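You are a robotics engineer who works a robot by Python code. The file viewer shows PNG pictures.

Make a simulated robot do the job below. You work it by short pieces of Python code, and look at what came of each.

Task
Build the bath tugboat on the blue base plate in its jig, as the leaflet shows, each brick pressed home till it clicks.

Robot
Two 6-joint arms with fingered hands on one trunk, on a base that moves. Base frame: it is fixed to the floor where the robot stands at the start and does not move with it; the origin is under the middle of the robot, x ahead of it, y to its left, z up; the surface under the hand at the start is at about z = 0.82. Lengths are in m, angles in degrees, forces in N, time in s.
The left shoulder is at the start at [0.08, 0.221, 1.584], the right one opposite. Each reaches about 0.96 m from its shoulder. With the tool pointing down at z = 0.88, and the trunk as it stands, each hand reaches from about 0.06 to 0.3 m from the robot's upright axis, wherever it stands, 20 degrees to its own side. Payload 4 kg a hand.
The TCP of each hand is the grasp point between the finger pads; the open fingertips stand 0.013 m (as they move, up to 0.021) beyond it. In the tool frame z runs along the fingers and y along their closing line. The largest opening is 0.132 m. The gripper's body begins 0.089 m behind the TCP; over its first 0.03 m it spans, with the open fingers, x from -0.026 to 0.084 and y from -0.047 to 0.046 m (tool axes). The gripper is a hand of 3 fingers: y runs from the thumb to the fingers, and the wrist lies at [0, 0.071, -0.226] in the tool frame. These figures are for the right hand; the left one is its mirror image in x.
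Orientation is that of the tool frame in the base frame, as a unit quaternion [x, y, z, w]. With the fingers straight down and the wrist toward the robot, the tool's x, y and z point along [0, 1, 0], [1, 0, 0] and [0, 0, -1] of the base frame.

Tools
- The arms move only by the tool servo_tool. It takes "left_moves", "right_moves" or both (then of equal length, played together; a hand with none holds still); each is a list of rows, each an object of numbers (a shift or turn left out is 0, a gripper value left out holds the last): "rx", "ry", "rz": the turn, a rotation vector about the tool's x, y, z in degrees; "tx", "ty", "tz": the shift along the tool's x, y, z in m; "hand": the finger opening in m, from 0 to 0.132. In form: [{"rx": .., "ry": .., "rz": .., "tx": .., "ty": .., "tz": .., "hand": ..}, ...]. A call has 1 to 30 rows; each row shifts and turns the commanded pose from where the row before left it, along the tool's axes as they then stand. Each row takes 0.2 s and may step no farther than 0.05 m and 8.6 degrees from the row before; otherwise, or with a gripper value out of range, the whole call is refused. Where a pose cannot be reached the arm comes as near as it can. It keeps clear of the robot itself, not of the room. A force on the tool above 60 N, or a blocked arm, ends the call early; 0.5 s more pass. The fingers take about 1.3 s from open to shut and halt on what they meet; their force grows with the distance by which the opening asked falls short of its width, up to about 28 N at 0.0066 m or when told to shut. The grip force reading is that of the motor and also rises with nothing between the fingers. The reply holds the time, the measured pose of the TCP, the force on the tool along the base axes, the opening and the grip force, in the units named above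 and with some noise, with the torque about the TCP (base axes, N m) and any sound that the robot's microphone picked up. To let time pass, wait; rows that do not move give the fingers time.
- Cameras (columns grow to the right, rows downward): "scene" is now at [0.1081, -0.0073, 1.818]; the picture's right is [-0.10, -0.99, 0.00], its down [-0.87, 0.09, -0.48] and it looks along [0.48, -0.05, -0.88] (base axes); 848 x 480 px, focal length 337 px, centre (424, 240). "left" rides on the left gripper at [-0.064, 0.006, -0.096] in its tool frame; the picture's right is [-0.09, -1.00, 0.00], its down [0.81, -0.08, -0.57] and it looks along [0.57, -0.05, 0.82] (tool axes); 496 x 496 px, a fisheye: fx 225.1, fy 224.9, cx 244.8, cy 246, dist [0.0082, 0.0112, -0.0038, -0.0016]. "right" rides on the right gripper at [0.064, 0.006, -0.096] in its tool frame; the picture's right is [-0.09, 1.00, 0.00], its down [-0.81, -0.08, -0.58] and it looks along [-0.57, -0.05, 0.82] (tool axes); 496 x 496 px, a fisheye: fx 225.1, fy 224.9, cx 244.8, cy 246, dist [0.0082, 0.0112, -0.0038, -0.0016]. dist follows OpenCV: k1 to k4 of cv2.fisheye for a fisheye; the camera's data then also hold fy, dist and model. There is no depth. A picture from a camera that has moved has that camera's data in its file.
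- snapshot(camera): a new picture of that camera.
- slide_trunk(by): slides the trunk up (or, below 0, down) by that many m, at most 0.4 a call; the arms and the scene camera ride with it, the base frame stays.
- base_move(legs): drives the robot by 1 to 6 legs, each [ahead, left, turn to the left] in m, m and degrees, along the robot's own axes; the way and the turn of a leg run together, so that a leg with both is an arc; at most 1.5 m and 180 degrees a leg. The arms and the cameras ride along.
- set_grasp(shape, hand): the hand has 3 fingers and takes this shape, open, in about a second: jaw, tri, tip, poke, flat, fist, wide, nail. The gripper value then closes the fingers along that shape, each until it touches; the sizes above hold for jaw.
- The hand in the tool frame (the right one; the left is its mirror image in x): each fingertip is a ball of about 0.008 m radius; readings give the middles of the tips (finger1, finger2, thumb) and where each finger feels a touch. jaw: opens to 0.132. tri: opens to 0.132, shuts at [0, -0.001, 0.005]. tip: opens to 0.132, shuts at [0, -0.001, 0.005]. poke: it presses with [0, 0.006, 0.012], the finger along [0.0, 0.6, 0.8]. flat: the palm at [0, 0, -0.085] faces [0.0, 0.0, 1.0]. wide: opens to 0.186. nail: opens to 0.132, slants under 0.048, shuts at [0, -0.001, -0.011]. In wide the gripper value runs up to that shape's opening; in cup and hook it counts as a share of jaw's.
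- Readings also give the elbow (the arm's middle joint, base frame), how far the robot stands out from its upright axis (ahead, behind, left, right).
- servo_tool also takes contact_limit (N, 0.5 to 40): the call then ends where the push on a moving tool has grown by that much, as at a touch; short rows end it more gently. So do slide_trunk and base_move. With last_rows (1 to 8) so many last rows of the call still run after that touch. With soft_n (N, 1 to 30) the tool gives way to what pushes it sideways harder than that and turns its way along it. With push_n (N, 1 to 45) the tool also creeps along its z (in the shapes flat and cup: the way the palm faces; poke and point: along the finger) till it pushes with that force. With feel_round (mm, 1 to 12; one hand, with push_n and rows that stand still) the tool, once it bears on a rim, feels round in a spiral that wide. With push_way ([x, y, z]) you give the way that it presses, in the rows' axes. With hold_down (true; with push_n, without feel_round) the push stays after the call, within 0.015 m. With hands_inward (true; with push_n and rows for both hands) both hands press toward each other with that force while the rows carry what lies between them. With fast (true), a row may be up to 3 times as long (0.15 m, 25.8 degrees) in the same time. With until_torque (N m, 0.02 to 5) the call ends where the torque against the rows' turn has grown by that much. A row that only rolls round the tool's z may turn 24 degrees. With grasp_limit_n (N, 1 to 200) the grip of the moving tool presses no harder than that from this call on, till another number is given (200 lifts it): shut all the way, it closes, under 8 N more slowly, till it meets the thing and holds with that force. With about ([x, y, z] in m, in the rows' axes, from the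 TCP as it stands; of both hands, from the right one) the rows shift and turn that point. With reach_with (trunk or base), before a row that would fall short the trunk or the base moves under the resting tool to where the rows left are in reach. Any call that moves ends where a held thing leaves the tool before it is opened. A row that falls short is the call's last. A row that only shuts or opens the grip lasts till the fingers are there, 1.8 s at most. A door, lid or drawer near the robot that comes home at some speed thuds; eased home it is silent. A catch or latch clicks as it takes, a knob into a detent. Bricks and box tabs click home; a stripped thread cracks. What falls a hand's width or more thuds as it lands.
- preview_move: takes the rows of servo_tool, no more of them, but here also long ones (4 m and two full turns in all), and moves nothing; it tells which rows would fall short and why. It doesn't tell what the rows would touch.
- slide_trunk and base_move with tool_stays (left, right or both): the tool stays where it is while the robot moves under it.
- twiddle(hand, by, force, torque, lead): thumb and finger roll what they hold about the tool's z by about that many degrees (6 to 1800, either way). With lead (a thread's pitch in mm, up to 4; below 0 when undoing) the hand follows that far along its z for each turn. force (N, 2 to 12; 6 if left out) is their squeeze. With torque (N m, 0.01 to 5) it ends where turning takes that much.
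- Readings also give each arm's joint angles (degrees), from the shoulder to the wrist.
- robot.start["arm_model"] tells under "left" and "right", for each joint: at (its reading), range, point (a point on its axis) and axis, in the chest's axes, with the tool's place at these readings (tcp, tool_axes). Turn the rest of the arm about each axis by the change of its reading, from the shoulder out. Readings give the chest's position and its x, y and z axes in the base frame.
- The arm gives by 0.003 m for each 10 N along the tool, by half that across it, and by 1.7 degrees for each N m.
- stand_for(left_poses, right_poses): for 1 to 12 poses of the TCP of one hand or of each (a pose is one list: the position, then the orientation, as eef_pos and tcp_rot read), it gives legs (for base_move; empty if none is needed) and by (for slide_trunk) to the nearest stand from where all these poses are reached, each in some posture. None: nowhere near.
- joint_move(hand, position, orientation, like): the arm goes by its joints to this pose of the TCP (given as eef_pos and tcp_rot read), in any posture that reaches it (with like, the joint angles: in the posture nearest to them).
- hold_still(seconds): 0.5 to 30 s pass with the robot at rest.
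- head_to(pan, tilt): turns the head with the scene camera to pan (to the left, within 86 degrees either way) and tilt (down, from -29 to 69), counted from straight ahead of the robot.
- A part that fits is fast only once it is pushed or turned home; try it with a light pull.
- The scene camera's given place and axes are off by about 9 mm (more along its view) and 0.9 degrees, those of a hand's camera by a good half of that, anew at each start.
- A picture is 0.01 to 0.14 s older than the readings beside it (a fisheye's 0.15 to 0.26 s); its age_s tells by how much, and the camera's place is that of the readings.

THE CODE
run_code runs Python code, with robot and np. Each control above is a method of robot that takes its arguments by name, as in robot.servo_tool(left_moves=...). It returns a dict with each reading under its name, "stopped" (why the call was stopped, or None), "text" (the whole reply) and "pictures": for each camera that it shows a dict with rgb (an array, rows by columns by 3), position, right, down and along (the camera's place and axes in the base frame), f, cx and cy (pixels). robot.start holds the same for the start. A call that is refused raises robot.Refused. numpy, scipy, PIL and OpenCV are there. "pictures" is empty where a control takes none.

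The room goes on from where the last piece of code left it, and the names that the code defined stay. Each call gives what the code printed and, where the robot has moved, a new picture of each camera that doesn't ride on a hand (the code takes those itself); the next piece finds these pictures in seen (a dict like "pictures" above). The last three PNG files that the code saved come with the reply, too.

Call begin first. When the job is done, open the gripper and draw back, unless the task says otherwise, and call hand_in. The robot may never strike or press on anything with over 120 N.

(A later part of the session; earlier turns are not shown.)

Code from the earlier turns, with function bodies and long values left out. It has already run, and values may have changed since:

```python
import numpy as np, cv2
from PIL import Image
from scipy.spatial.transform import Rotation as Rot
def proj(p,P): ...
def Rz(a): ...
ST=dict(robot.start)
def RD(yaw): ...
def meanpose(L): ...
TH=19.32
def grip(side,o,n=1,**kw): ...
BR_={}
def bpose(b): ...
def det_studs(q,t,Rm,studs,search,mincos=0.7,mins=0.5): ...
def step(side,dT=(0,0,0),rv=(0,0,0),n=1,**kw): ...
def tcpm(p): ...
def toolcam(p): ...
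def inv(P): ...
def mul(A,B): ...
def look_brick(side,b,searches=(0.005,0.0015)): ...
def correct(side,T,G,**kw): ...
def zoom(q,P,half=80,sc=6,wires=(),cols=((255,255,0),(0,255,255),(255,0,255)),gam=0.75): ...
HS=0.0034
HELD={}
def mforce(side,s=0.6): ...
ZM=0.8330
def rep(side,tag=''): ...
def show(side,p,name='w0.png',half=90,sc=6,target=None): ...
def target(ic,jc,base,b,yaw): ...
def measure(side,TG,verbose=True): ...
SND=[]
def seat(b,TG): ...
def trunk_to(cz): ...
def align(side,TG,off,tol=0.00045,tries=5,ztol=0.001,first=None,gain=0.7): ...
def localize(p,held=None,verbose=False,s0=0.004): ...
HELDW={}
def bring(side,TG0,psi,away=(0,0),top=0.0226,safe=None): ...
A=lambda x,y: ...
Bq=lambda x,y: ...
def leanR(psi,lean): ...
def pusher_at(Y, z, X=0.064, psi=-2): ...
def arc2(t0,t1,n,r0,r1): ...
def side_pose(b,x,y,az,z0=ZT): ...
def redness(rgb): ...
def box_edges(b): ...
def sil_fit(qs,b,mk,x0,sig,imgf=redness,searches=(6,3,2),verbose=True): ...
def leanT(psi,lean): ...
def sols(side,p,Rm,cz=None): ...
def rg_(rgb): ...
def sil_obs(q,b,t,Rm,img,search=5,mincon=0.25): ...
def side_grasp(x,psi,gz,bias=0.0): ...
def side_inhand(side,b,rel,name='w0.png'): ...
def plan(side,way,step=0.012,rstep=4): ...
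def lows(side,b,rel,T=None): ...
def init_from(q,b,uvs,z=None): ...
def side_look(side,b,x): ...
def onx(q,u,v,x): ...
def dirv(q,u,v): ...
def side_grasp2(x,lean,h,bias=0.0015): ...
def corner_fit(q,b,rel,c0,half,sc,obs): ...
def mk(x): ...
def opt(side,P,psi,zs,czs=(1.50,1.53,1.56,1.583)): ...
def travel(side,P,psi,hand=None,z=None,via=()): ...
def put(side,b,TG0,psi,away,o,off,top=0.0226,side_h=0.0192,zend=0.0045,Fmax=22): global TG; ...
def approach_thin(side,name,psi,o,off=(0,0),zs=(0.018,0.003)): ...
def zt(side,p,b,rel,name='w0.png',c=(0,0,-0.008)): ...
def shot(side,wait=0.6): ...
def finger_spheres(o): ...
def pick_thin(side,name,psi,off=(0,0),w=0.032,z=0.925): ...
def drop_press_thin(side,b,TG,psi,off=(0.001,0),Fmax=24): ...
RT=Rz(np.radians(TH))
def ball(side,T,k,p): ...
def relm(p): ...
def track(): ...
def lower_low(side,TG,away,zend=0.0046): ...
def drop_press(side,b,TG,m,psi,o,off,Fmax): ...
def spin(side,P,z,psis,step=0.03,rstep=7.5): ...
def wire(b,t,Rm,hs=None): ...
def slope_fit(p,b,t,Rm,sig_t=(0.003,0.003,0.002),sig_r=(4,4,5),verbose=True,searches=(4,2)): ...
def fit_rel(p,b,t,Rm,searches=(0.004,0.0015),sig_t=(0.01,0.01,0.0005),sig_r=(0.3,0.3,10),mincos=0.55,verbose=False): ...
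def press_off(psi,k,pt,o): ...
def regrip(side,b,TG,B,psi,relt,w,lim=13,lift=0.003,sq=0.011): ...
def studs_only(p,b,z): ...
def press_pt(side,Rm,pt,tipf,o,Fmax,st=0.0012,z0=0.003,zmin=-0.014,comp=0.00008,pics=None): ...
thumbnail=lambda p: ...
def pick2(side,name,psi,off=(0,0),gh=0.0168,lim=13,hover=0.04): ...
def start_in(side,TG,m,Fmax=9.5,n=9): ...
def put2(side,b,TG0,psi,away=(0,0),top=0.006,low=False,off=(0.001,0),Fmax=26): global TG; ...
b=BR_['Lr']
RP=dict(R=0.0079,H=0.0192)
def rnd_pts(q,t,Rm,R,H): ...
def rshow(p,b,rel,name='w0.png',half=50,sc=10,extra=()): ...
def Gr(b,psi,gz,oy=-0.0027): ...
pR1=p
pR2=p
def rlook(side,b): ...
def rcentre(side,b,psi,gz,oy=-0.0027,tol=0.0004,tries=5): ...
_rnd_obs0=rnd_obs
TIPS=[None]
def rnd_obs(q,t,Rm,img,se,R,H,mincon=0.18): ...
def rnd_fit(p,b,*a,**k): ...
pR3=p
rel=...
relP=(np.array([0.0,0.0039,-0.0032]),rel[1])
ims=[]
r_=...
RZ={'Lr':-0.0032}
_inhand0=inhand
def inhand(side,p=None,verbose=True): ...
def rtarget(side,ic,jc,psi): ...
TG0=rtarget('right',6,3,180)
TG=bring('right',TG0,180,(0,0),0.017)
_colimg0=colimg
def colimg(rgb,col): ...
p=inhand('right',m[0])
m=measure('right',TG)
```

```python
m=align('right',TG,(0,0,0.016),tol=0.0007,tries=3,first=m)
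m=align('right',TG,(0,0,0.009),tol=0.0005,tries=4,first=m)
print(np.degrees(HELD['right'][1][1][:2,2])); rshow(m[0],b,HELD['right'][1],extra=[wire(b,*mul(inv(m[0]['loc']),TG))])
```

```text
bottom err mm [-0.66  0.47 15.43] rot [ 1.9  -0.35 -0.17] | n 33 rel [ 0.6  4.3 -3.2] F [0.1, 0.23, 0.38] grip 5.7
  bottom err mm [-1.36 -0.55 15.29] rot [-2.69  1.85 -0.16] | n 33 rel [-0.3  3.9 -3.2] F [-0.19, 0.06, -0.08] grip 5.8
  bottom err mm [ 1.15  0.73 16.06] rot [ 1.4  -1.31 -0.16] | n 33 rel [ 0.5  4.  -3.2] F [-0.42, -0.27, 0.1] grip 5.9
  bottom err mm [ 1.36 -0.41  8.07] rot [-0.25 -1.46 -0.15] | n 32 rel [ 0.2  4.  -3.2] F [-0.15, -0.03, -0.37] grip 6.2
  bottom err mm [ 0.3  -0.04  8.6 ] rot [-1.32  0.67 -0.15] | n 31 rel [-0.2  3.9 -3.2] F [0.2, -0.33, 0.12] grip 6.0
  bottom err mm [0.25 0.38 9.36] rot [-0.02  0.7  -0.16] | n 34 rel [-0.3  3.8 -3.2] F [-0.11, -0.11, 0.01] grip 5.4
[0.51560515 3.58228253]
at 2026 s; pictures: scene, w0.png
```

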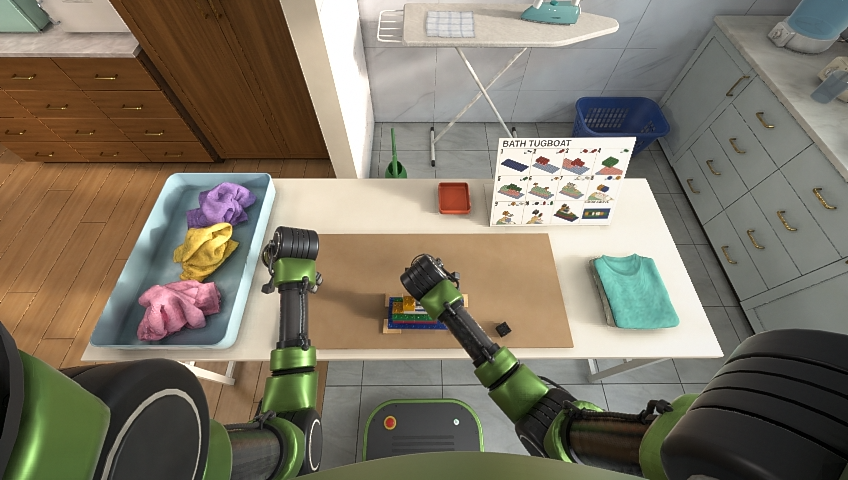

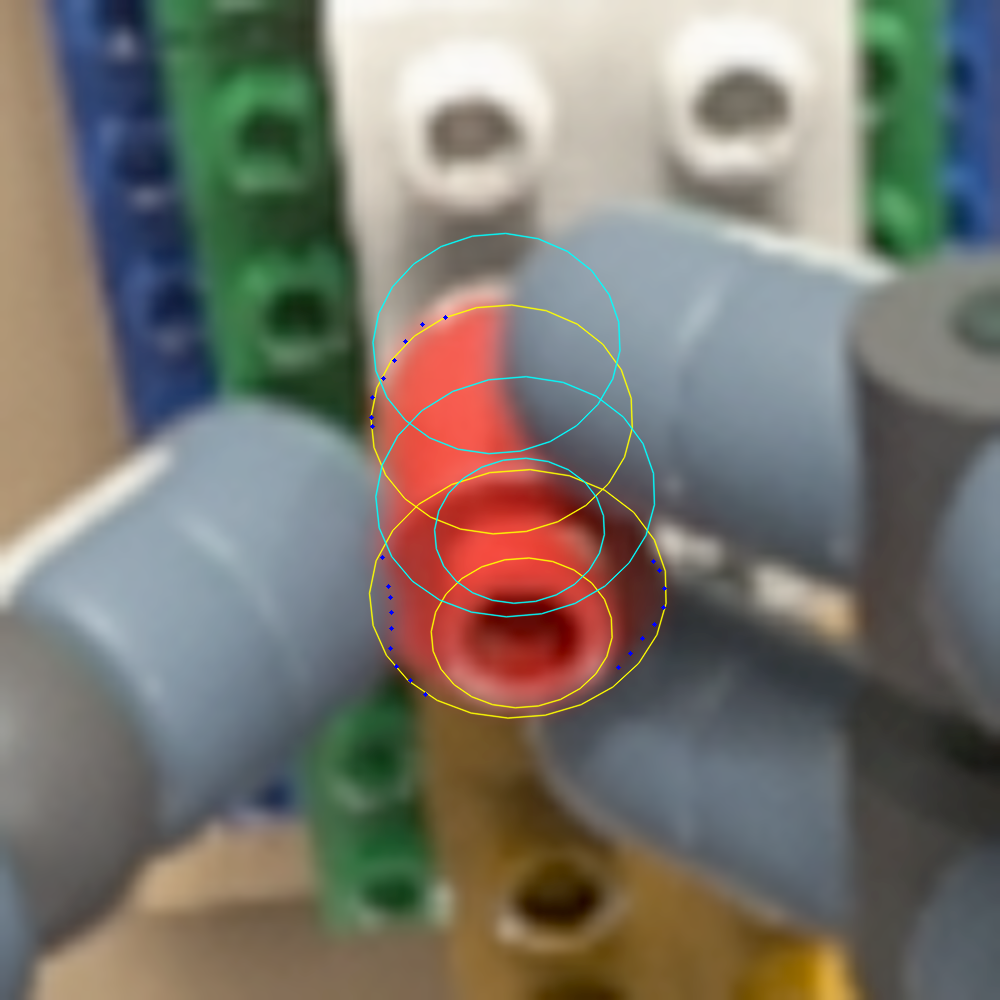

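```python
def colimg(rgb,col):
    a=(rgb.astype(np.float32)/255)**2.2; k=0 if col=='r' else 1; o=np.maximum(a[...,1-k],a[...,2])
    d=np.clip(a[...,k]-(1.15 if col=='r' else 1.0)*o,0,1); return d/np.percentile(d[215:265,225:265],85)
def rnd_obs(q,t,Rm,img,se,R,H,mincon=0.15):
    O=_rnd_obs0(q,t,Rm,img,se,R,H,mincon)
    if TIPS[0] is None or not len(O): return O
    P=t+O[:,:3]@Rm.T; c=q['position']; keep=np.ones(len(O),bool)
    for tp in TIPS[0]:
        for s in (0,0.006,0.012):
            C=tp+s*np.array([0,np.sign(tp[1])*0.7,-0.7]); u=P-c; L=np.linalg.norm(u,axis=1); u=u/L[:,None]; al=u@(C-c)
            d=np.linalg.norm(C-c-al[:,None]*u,axis=1); keep&=~((d<0.0095)&(al<L+0.010))
    return O[keep]
bb=dict(b); bb.update(x=0,y=0)
for pp,rr in ((pR3,(np.array([0.00039,0.00278,-0.00338]),None)),):
    Rm0=inv(tcpm(pp))[1]@Rz(np.radians(TH))
    x=rnd_fit(pp,b,rr[0],Rm0,sig_t=(0.003,0.003,0.00005),sig_r=0.1,free=True)
for pp,z in((pR2,-0.00391),(pR1,0.01677)):
    Rm0=inv(tcpm(pp))[1]@Rz(np.radians(TH))
    x=rnd_fit(pp,b,np.array([-0.0011,0.0036 if z<0 else 0.001,z]),Rm0,sig_t=(0.003,0.003,0.00005),sig_r=0.1,free=True)
    if z<0: rshow(pp,b,x[:2],'w1.png')
```

```text
rnd n [11, 11, 11] 1 res 0.15 top [ 0.35  2.36 -3.38] bot [ 0.32  2.34 19.22] lean(x,y) deg [0.1 0.1] R 7.48 H 19.68 ho [-0.32146498  0.17964887]
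  rnd n [17, 14, 14] 1 res 0.22 top [-0.84  3.25 -3.91] bot [-0.83  3.21 18.69] lean(x,y) deg [-0.   0.1] R 7.51 H 19.00 ho [-0.38904051 -0.66335773]
  rnd n [17, 14, 14] 1 res 0.30 top [-0.96  0.77 16.77] bot [-0.95  0.72 39.37] lean(x,y) deg [-0.   0.1] R 7.56 H 19.25 ho [-0.22931686 -0.06310176]
at 2026 s; pictures: w1.png
```

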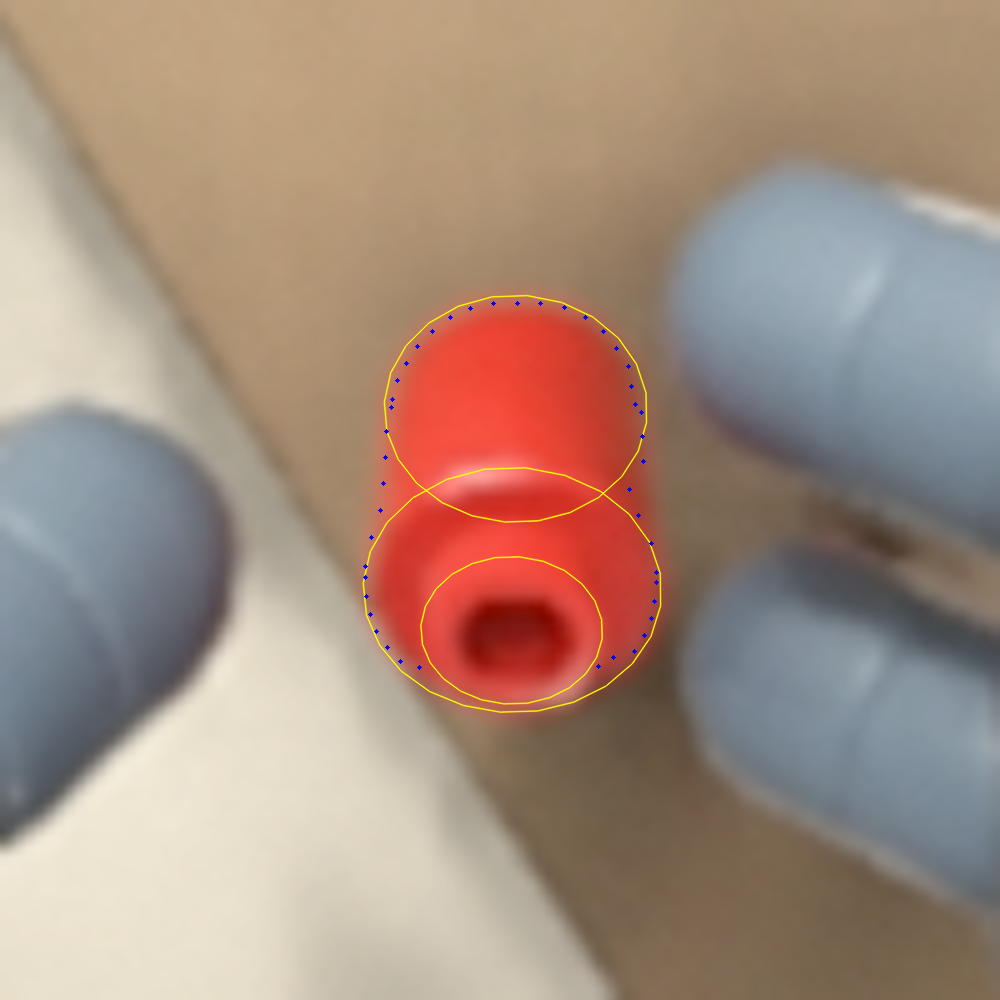

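```python
col_lin=colimg
def col_rat(rgb,col): return np.clip(_colimg0(rgb,col),0.03,1)
PAR={'lin':(col_lin,dict(R=0.0075,H=0.0193,ho=np.array([-0.3,-0.2]))),'rat':(col_rat,dict(R=0.00778,H=0.0196,ho=np.array([0.1,0.0])))}
def fit2(p,b,t,Rm,verbose=True,**k):
    global colimg
    out=[]
    for nm,(cf,par) in PAR.items():
        colimg=cf; RP[b['n']]=par; x=rnd_fit(p,b,t,Rm,verbose=verbose,**k); out.append(x)
    return meanpose([o[:2] for o in out]),out
for pp in (ims[0],ims[2],m[0]):
    r2,_=fit2(pp,b,np.array([0,0.004,-0.0032]),HELD['right'][1][1],sig_t=(0.001,0.002,0.00005),sig_r=2,ses=(3,2,1.5)); print()
rshow(m[0],b,r2)
```

```text
rnd n [7, 2, 4] 1 res 0.16 top [-0.1   3.55 -3.2 ] bot [-0.07  2.79 19.39] lean(x,y) deg [-0.1  1.9] 
  rnd n [7, 2, 4] 1 res 0.08 top [-0.11  3.93 -3.2 ] bot [ 0.17  3.07 19.38] lean(x,y) deg [-0.7  2.2] 

  rnd n [7, 2, 4] 1 res 0.15 top [-0.11  3.57 -3.2 ] bot [-1.000e-02  2.830e+00  1.939e+01] lean(x,y) deg [-0.3  1.9] 
  rnd n [7, 2, 3] 1 res 0.07 top [-0.13  3.89 -3.2 ] bot [ 0.24  3.14 19.39] lean(x,y) deg [-0.9  1.9] 

  rnd n [6, 3, 2] 1 res 0.18 top [-0.16  3.81 -3.2 ] bot [ 0.8   3.13 19.37] lean(x,y) deg [-2.4  1.7] 
  rnd n [7, 1, 4] 1 res 0.16 top [-0.39  3.85 -3.2 ] bot [-0.55  2.39 19.35] lean(x,y) deg [0.4 3.7]
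at 2026 s; pictures: w0.png
```

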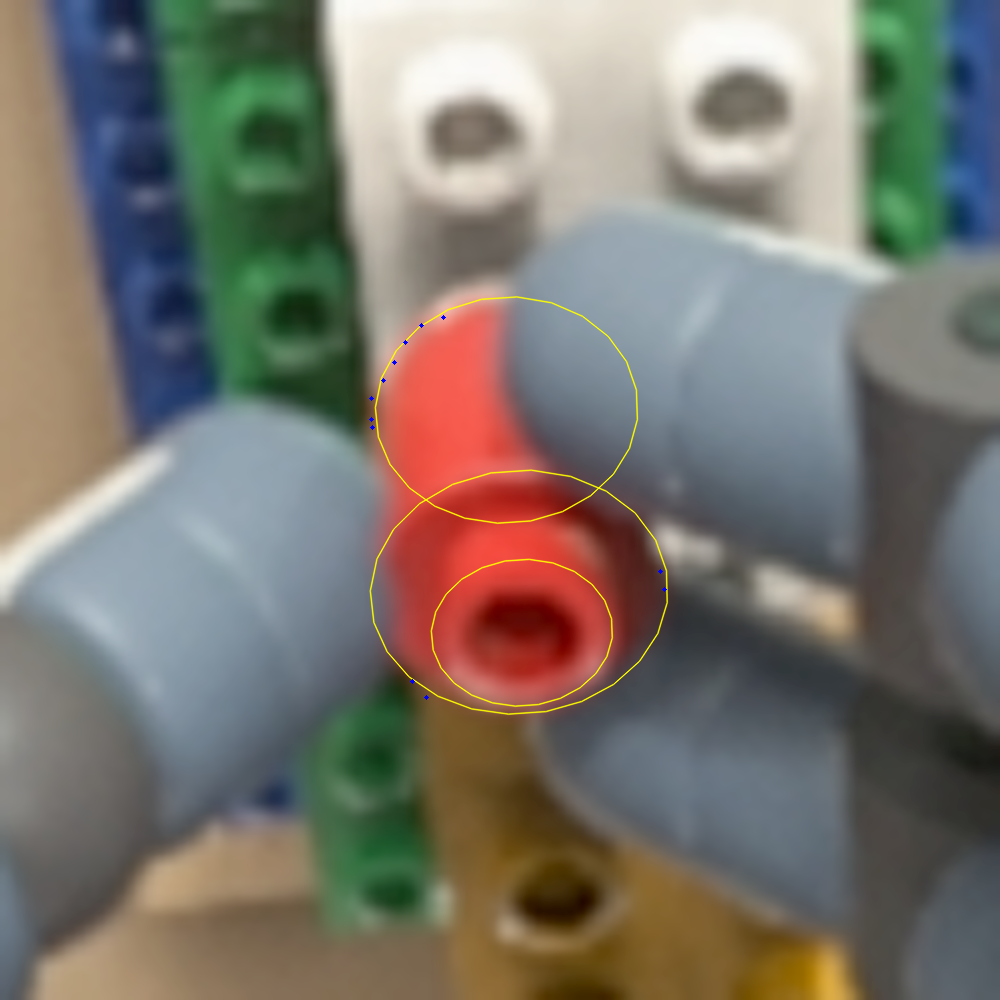

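```python
def setrel(side,bot,lean):
    b,(t,Rm)=HELD[side]; ax=np.r_[np.radians(lean),0.]; ax[2]=-np.sqrt(1-ax@ax); v=np.cross(Rm[:,2],ax); R2=Rot.from_rotvec(v).as_matrix()@Rm
    HELD[side]=(b,(np.array(bot)/1000+R2[:,2]*(HS+b['h']),R2))
def inhand(side,p=None,verbose=True):
    b,(t,Rm)=HELD[side]
    if b['kind']!='r': return _inhand0(side,p,verbose)
    p=shot(side) if p is None else p; q=toolcam(p); D=det_studs(q,t,Rm,b['studs'],0.003,0.5,0.4)
    if len(D): p['hole']=np.array(D[0,5:7]); print('     hole shift in tool mm',((Rm[:,:2]@D[0,5:7])[:2]*1000).round(2),end='')
    return p
setrel('right',(0.1,2.9,19.38),(-0.6,2.3)); print(HELD['right'][1][0])
m=align('right',TG,(0,0,0.007),tol=0.0004,tries=4)
m=align('right',TG,(0,0,0.0052),tol=0.0003,tries=4,first=m,ztol=0.0006)
rshow(m[0],b,HELD['right'][1],extra=[wire(b,*mul(inv(m[0]['loc']),TG))])
```

```text
[-0.0001366   0.0038073  -0.00320054]
     hole shift in tool mm [-0.24  0.06]  bottom err mm [-0.44 -0.4   9.34] rot [-1.1   1.96 -0.17] | n 34 rel [-0.1  3.8 -3.2] F [0.24, 0.38, 0.29] grip 5.7
     hole shift in tool mm [-0.24  0.06]  bottom err mm [-0.51  0.21  7.73] rot [-0.54  0.55 -0.21] | n 33 rel [-0.1  3.8 -3.2] F [0.03, -0.13, 0.25] grip 5.8
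     hole shift in tool mm [-0.24  0.06]  bottom err mm [-0.1  -0.53  6.45] rot [-0.62  0.6  -0.11] | n 34 rel [-0.1  3.8 -3.2] F [0.26, 0.06, 0.1] grip 5.9
     hole shift in tool mm [-0.23  0.09]  bottom err mm [0.14 0.19 7.16] rot [-0.1   0.12 -0.12] | n 33 rel [-0.1  3.8 -3.2] F [-0.01, 0.22, -0.1] grip 5.8
     hole shift in tool mm [-0.22 -0.21]  bottom err mm [ 0.02 -0.32  6.11] rot [-0.19  0.14 -0.15] | n 34 rel [-0.1  3.8 -3.2] F [0.14, -0.08, -0.13] grip 5.9
     hole shift in tool mm [-0.21 -0.22]  bottom err mm [0.   0.6  5.07] rot [-0.17  0.15 -0.15] | n 34 rel [-0.1  3.8 -3.2] F [0.12, -0.19, 0.29] grip 5.6
     hole shift in tool mm [-0.2 -0.2]  bottom err mm [-0.09 -0.11  4.6 ] rot [-0.11  0.08 -0.17] | n 34 rel [-0.1  3.8 -3.2] F [0.36, 0.46, 0.07] grip 6.3
     hole shift in tool mm [-0.21 -0.22]  bottom err mm [-0.05 -0.06  4.6 ] rot [-0.12  0.09 -0.17] | n 34 rel [-0.1  3.8 -3.2] F [-0.21, 0.06, 0.18] grip 6.3
at 2033 s; pictures: scene, w0.png
```

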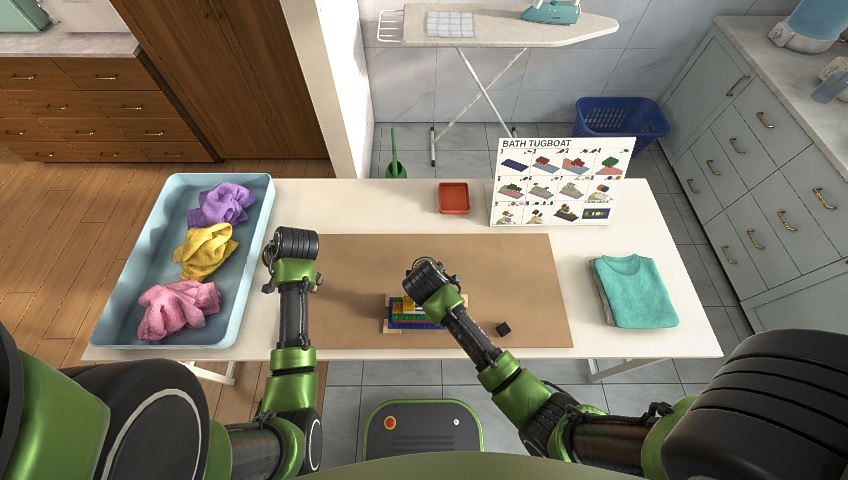

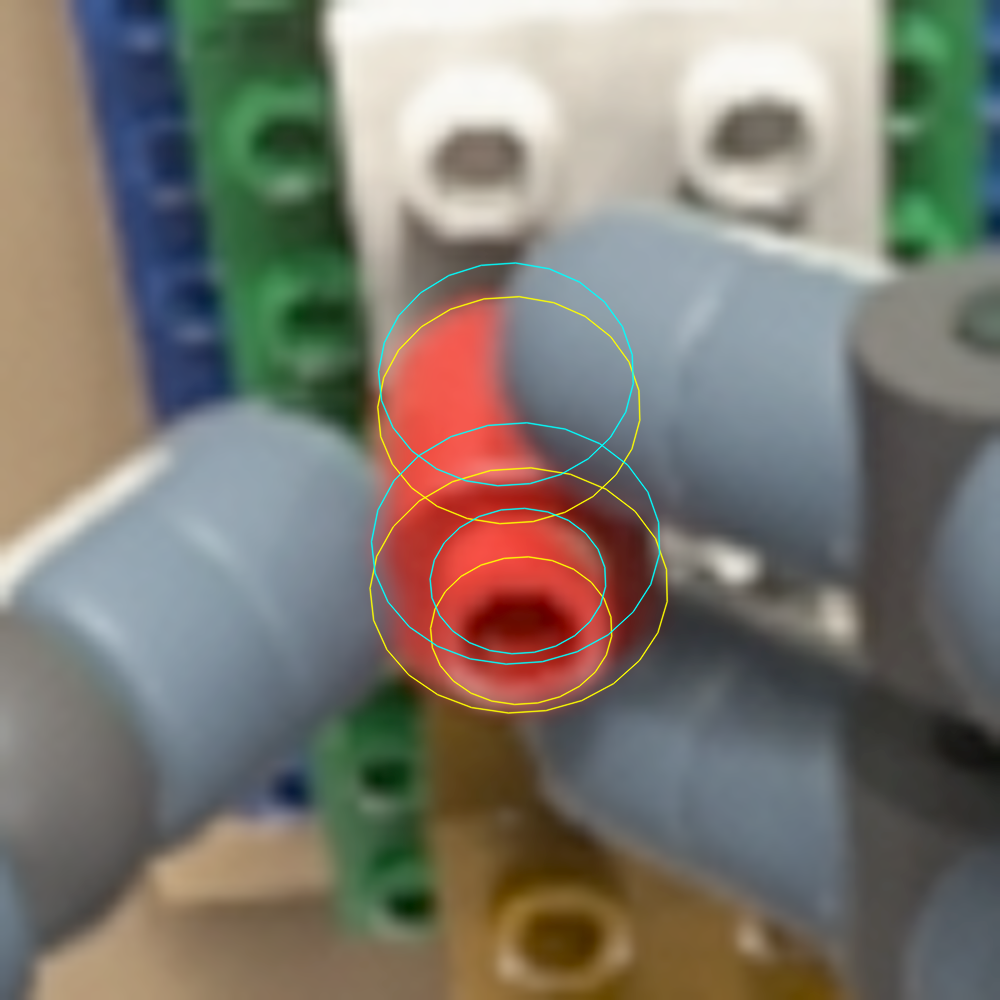

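```python
def rpush(side,TG,m,Fmax=6,n=10,dz=0.0007,bias=(0,0)):
    n0=len(SND)
    for k in range(n):
        F=RT.T@np.array(ST[side+'_mean force']); lat=-(m[2][:2]-np.array(bias))*0.5 if F[2]<0.8 and m[2][2]>0.0035 else np.where(np.abs(F[:2])>0.7,F[:2],0)*0.0001
        step(side,(lat[0],lat[1],-dz)); m=measure(side,TG); F=RT.T@np.array(ST[side+'_mean force'])
        if F[2]>Fmax or len(SND)>n0 or m[2][2]<-0.0015 or ('hole' not in m[0]) or np.abs(m[0]['hole']).max()>0.0018: break
    return m,len(SND)>n0
m,ck=rpush('right',TG,m,Fmax=4.5); print(ck); rep('right','push')
rshow(m[0],b,HELD['right'][1],extra=[wire(b,*mul(inv(m[0]['loc']),TG))])
```

```text
hole shift in tool mm [-0.21 -0.21]  bottom err mm [0.52 0.08 3.52] rot [-0.15  0.16 -0.12] | n 34 rel [-0.1  3.8 -3.2] F [-0.23, 0.21, -0.04] grip 6.0
     hole shift in tool mm [-0.47  0.52]  bottom err mm [-0.03  0.07  3.14] rot [-0.17  0.12 -0.2 ] | n 34 rel [-0.1  3.8 -3.2] F [0.01, -0.41, 0.94] grip 5.9
     hole shift in tool mm [-0.5  0.5]  bottom err mm [-0.06  0.03  3.13] rot [-0.1   0.14 -0.17] | n 33 rel [-0.1  3.8 -3.2] F [0.45, -0.33, 1.3] grip 6.2
     hole shift in tool mm [-0.61  0.66]  bottom err mm [-0.03  0.25  2.79] rot [-0.14  0.14 -0.16] | n 34 rel [-0.1  3.8 -3.2] F [0.07, -1.14, 3.58] grip 5.9
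     hole shift in tool mm [-0.61  0.64]  bottom err mm [-0.04  0.27  2.83] rot [-0.11  0.16 -0.15] | n 34 rel [-0.1  3.8 -3.2] F [0.18, -0.8, 2.96] grip 5.6
     hole shift in tool mm [-0.5   0.66]  bottom err mm [-0.04 -0.05  2.7 ] rot [-0.06  0.12 -0.15] | n 33 rel [-0.1  3.8 -3.2] F [-0.6, -0.83, 3.44] grip 6.1
     hole shift in tool mm [-0.62  0.56]  bottom err mm [-0.15  0.12  2.21] rot [-0.13  0.09 -0.17] | n 33 rel [-0.1  3.8 -3.2] F [-0.79, -1.83, 5.55] grip 5.8
False
push z 0.9450 F [-0.58 -1.81  5.63] open 0.006 grip 5.9 tips [[12.0, 10.9, 5.4], [-11.9, 11.3, 5.3], [-0.1, -11.3, 4.6]] touch [[0.0074, 0.0085, 0.0052], [-0.0068, 0.0088, 0.0049], [-0.0004, -0.0028, 0.0042]]
at 2042 s; pictures: scene, w0.png
```

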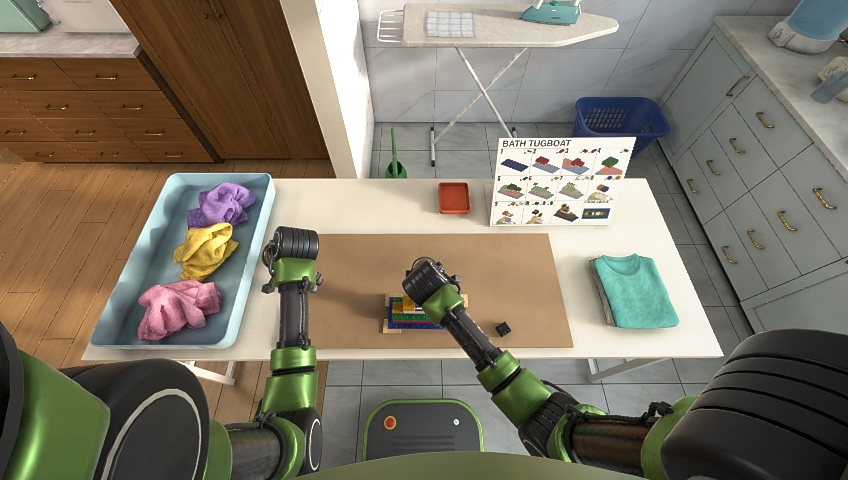

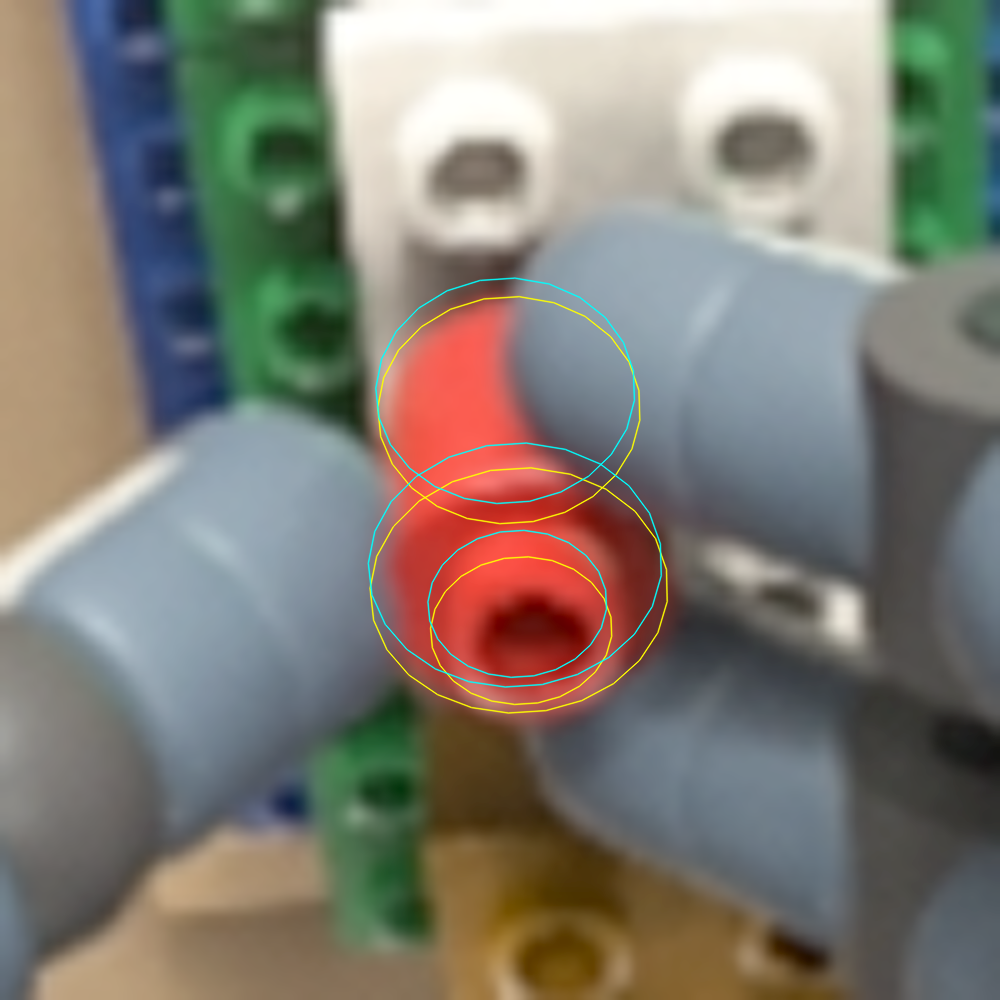

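```python
m,ck=rpush('right',TG,m,Fmax=8.5,n=8); print(ck); rep('right','push')
rshow(m[0],b,HELD['right'][1],extra=[wire(b,*mul(inv(m[0]['loc']),TG))])
```

```text
hole shift in tool mm [-0.56  0.6 ]  bottom err mm [-0.05 -0.2   2.15] rot [-0.07  0.07 -0.16] | n 33 rel [-0.1  3.8 -3.2] F [-1.01, -1.28, 5.95] grip 6.3
     hole shift in tool mm [-0.32  0.65]  bottom err mm [-0.22 -0.64  1.65] rot [-0.01  0.04 -0.14] | n 33 rel [-0.1  3.8 -3.2] F [-0.24, -1.1, 7.21] grip 5.3
     hole shift in tool mm [-0.13  0.17]  bottom err mm [ 0.42 -0.31  0.2 ] rot [ 0.1   0.07 -0.2 ] | n 31 rel [-0.1  3.8 -3.2] F [0.07, 0.44, 4.48] grip 5.5
     hole shift in tool mm [-0.2   0.13]  bottom err mm [ 0.48 -0.29 -0.4 ] rot [ 0.1   0.06 -0.18] | n 30 rel [-0.1  3.8 -3.2] F [-0.68, 0.61, 4.56] grip 5.7
     hole shift in tool mm [-0.47 -0.09]  bottom err mm [ 0.24  0.1  -1.3 ] rot [ 0.09  0.06 -0.18] | n 30 rel [-0.1  3.8 -3.2] F [0.0, 0.85, 4.04] grip 5.9
  SOUND ['heard: click']
     hole shift in tool mm [-1.11 -0.13]  bottom err mm [ 0.28  0.41 -1.88] rot [ 0.06 -0.   -0.21] | n 29 rel [-0.1  3.8 -3.2] F [0.58, 0.46, 5.35] grip 5.7
True
push z 0.9397 F [0.25 0.4  5.39] open 0.0063 grip 5.8 tips [[12.4, 11.2, 5.3], [-12.3, 10.2, 5.2], [-0.1, -11.3, 4.6]] touch [[0.007, 0.0076, 0.0034], [-0.0073, 0.0069, 0.0047], [-0.0002, -0.0041, 0.0032]]
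at 2049 s; pictures: scene, w0.png
```

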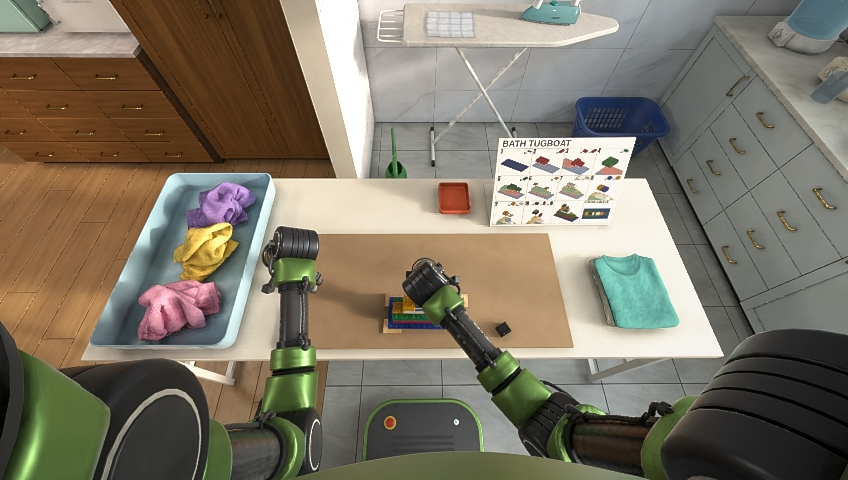

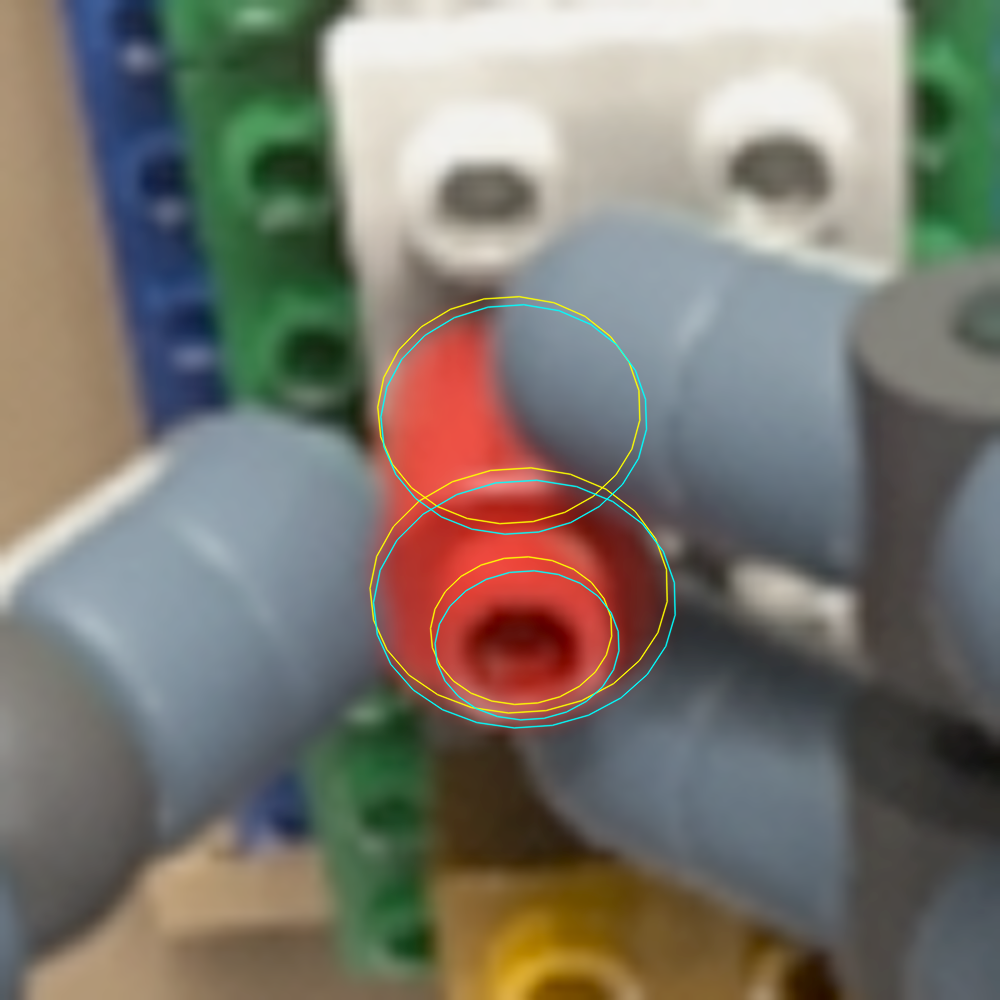

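```python
step('right',(0,0,0.0010),n=2); print(mforce('right',0.5)[0]); n0=len(SND)
grip('right',0.018,2,grasp_limit_n=13); HELD.pop('right'); rep('right','open')
pOpen=shot('right')
step('right',(0,0,0.012),n=4); grip('right',0.04,1); step('right',(0,0,0.012),n=2)
seat(b,TG); TGLr=TG
p=shot('right'); T=localize(p); r0=mul(inv(T),TG)
r2,_=fit2(p,b,*r0,sig_t=(0.002,0.002,0.00005),sig_r=2); print('target',r0[0]*1000, np.degrees(r0[1][:2,2]), SND[n0:]); p['rO']=[]; rshow(p,b,r0,half=70,sc=7)
```

```text
[0.88 0.52 4.  ]
open z 0.9394 F [-0.03 -0.09  0.05] open 0.0157 grip 0.1 tips [[11.6, 15.3, 4.8], [-12.5, 15.8, 5.1], [-0.2, -16.6, 4.9]] touch None
  rnd n [17, 14, 14] 1 res 0.15 top [-0.3   2.07 17.44] bot [-0.68  0.92 40.01] lean(x,y) deg [1.  2.9] 
  rnd n [17, 14, 14] 1 res 0.17 top [-0.34  1.68 17.44] bot [-0.69  0.67 40.02] lean(x,y) deg [0.9 2.6] 
target [-0.55283918  1.98269341 17.44537202] [-0.50010843  2.46780135] []
at 2057 s; pictures: scene, w0.png
```

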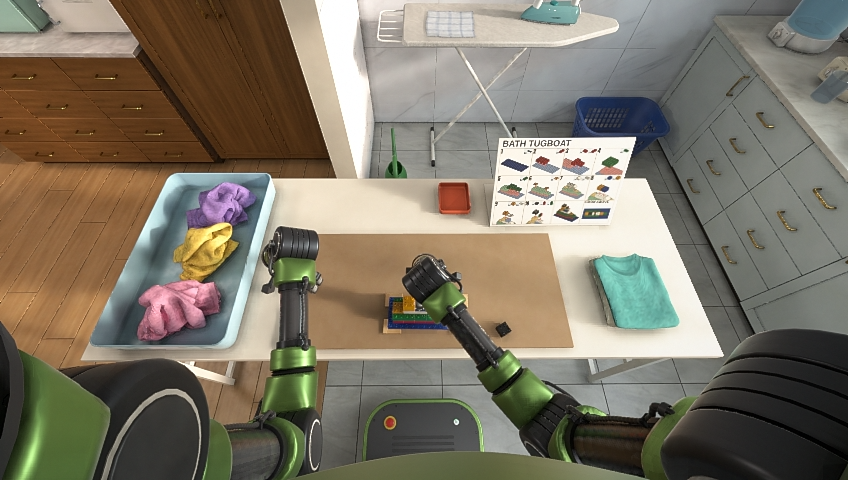

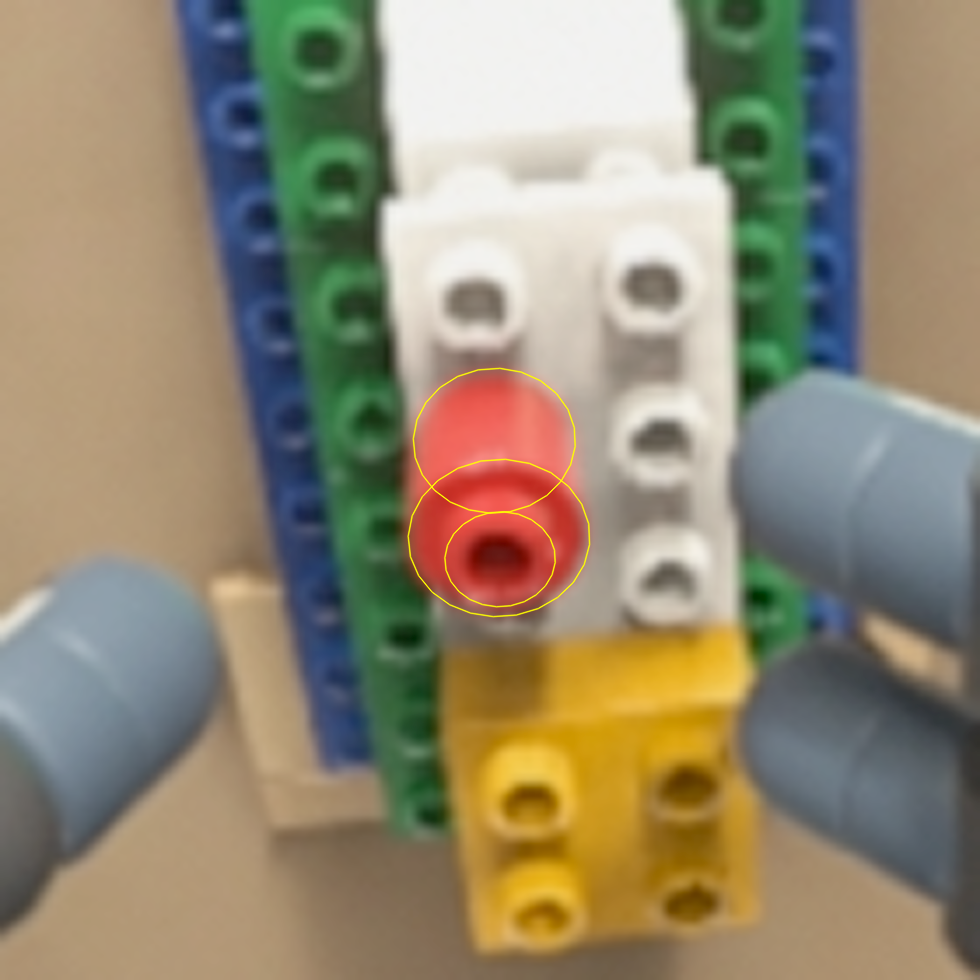

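```python
travel('right',(0.02,-0.29),135,z=1.0)
pp=m[0]; q=toolcam(pp); W_=[]
for tp,sg in ((np.array([0,-0.0112,0.0044]),-1),(np.array([0.012,0.011,0.005]),1)):
    for al in (30,40,50,60):
        W_.append(tp+np.linspace(0,0.03,7)[:,None]*np.array([0,sg*np.cos(np.radians(al)),-np.sin(np.radians(al))]))
im=zoom(q,np.zeros(3),110,5,[W_]); Image.fromarray(im).save('w0.png')
```

```text
rows 11 min margin 34 max dq 5 q4 min 98 end [   5.  -11.    0.  112.  -27.  -70. -137.]
at 2059 s; pictures: scene, w0.png
```

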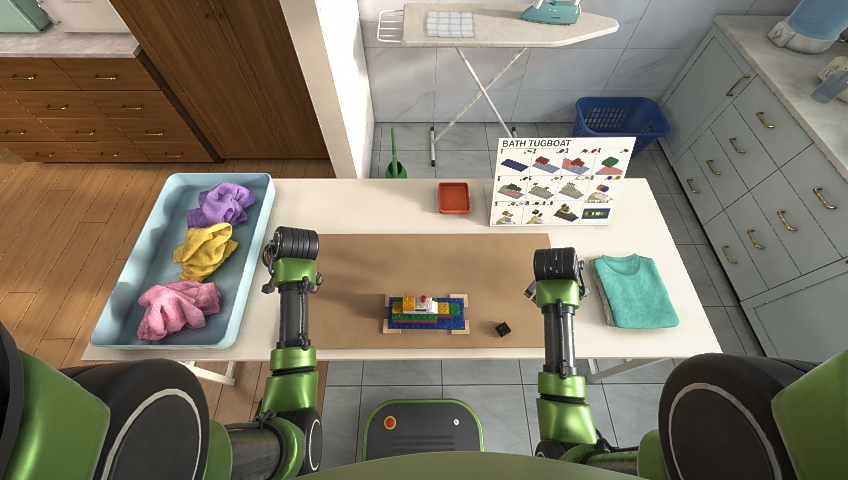

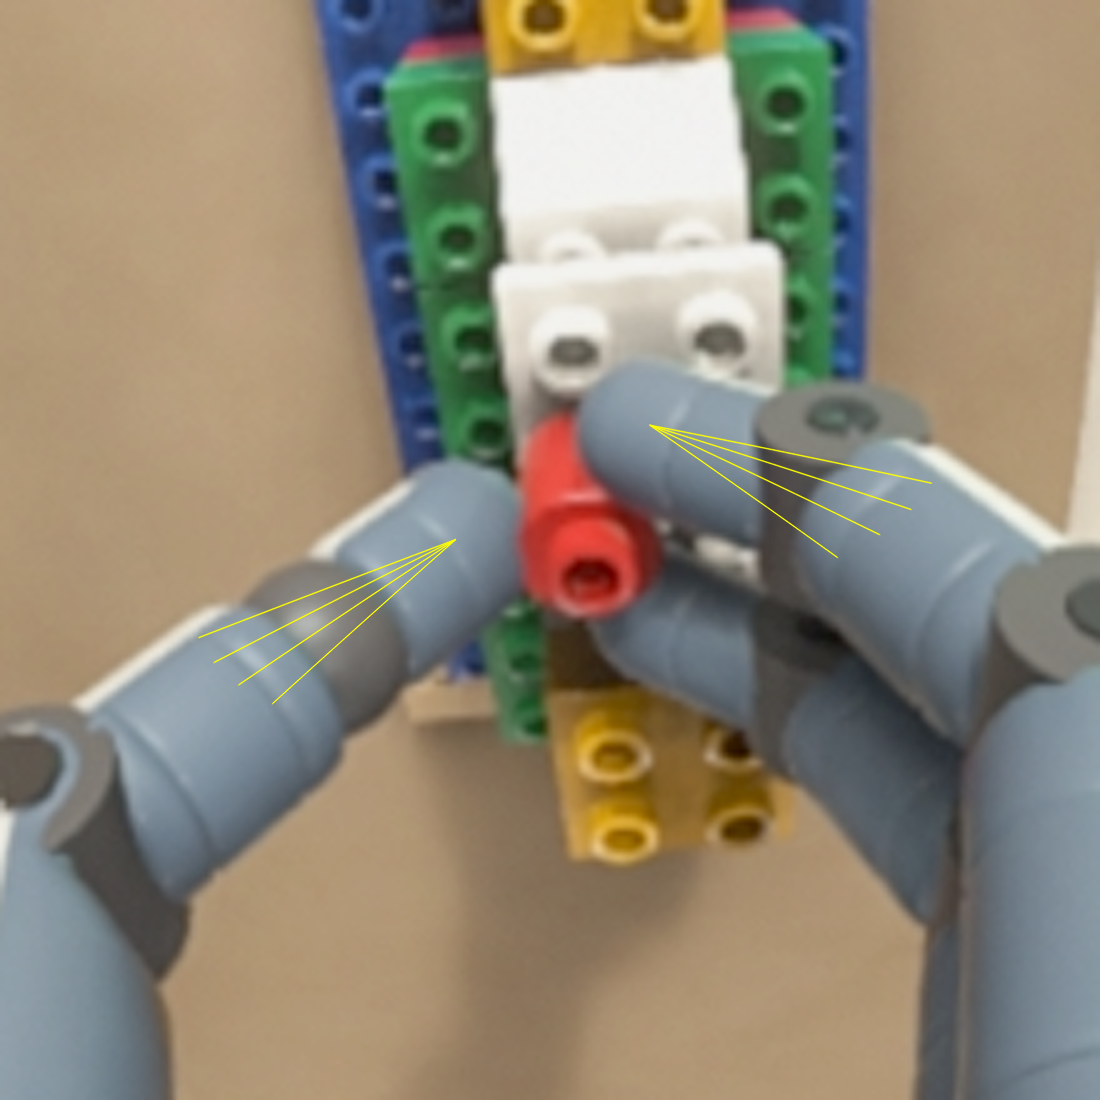

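```python
b=BR_['Lg']
travel('left',(0.10,0.37),-118,0.026,z=0.99)
trunk_to(1.525)
travel('left',(b['x'],b['y']),-118,0.026,z=0.905)
colimg=col_rat; RP['Lg']=dict(R=0.0078,H=0.0196)
p,T,rel=look_brick('left',b,searches=(0.008,0.002)); pG0=p
correct('left',T,Gr(b,-118,ZM+0.040,-0.0037),step=0.01)
p,T,rel=look_brick('left',b); pG1=p
correct('left',T,Gr(b,-118,ZM+0.0205,-0.0037),step=0.005,contact_limit=3)
p,T,rel=look_brick('left',b); pG2=p; print(p['tips']*1000)
for pp in (pG1,pG2):
    r0=mul(inv(tcpm(pp)),bpose(b))
    for cf in (col_lin,col_rat):
        colimg=cf; x=rnd_fit(pp,b,*r0,sig_t=(0.003,0.003,0.00005),sig_r=0.1,free=True)
rshow(p,b,x[:2])
```

```text
rows 3 min margin 36 max dq 5 q4 min 92 end [  11.    6.    0.   92.  -31.  -73. -127.]
rows 3 min margin 46 max dq 10 q4 min 66 end [  13.   20.    0.   66.  -33.  -61. -122.]
  studs 1 res 0.00 in tool mm [ 0.24 -0.52 48.75] yaw -28.32 tilt(x,y) [0.22 0.19]
  studs 1 res 0.00 in tool mm [-0.6   2.44 16.11] yaw -27.91 tilt(x,y) [-0.1  -0.01]
  studs 1 res 0.00 in tool mm [-0.76  3.51 -2.99] yaw -27.88 tilt(x,y) [-0.11 -0.01]
[[-12.2  20.3   5.4]
 [ 12.1  20.5   5.2]
 [ -0.5 -21.8   4.3]]
code199:3: RuntimeWarning: divide by zero encountered in divide
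  d=np.clip(a[...,k]-(1.15 if col=='r' else 1.0)*o,0,1); return d/np.percentile(d[215:265,225:265],85)
code199:3: RuntimeWarning: invalid value encountered in divide
  d=np.clip(a[...,k]-(1.15 if col=='r' else 1.0)*o,0,1); return d/np.percentile(d[215:265,225:265],85)
code191:23: RuntimeWarning: invalid value encountered in subtract
  g=pr[:-8]-pr[8:]; sg=s[4:-4]; w=np.abs(sg)<=se; j=np.argmax(np.where(w,g,-9))
code191:26: RuntimeWarning: invalid value encountered in scalar subtract
  if hi-lo<mincon: continue
  rnd n [0, 0, 0] 1 res nan top [-0.67  2.63 16.12] bot [-0.64  2.63 38.72] lean(x,y) deg [-0.1 -0. ] R 7.80 H 19.60 ho [-0.30516802 -0.14262764]
  rnd n [17, 14, 14] 1 res 0.17 top [-1.    2.46 16.12] bot [-0.96  2.43 38.72] lean(x,y) deg [-0.1  0.1] R 7.16 H 18.46 ho [ 0.01727301 -0.62579895]
  rnd n [17, 14, 14] 1 res 0.18 top [-1.17  3.46 -2.99] bot [-1.12  3.48 19.61] lean(x,y) deg [-0.1 -0. ] R 7.29 H 18.76 ho [ 0.18136088 -0.67682125]
  rnd n [17, 14, 14] 1 res 0.16 top [-1.13  3.45 -2.99] bot [-1.09  3.42 19.61] lean(x,y) deg [-0.1  0.1] R 7.19 H 19.01 ho [ 0.15518488 -0.60418606]
at 2069 s; pictures: scene, w0.png
```

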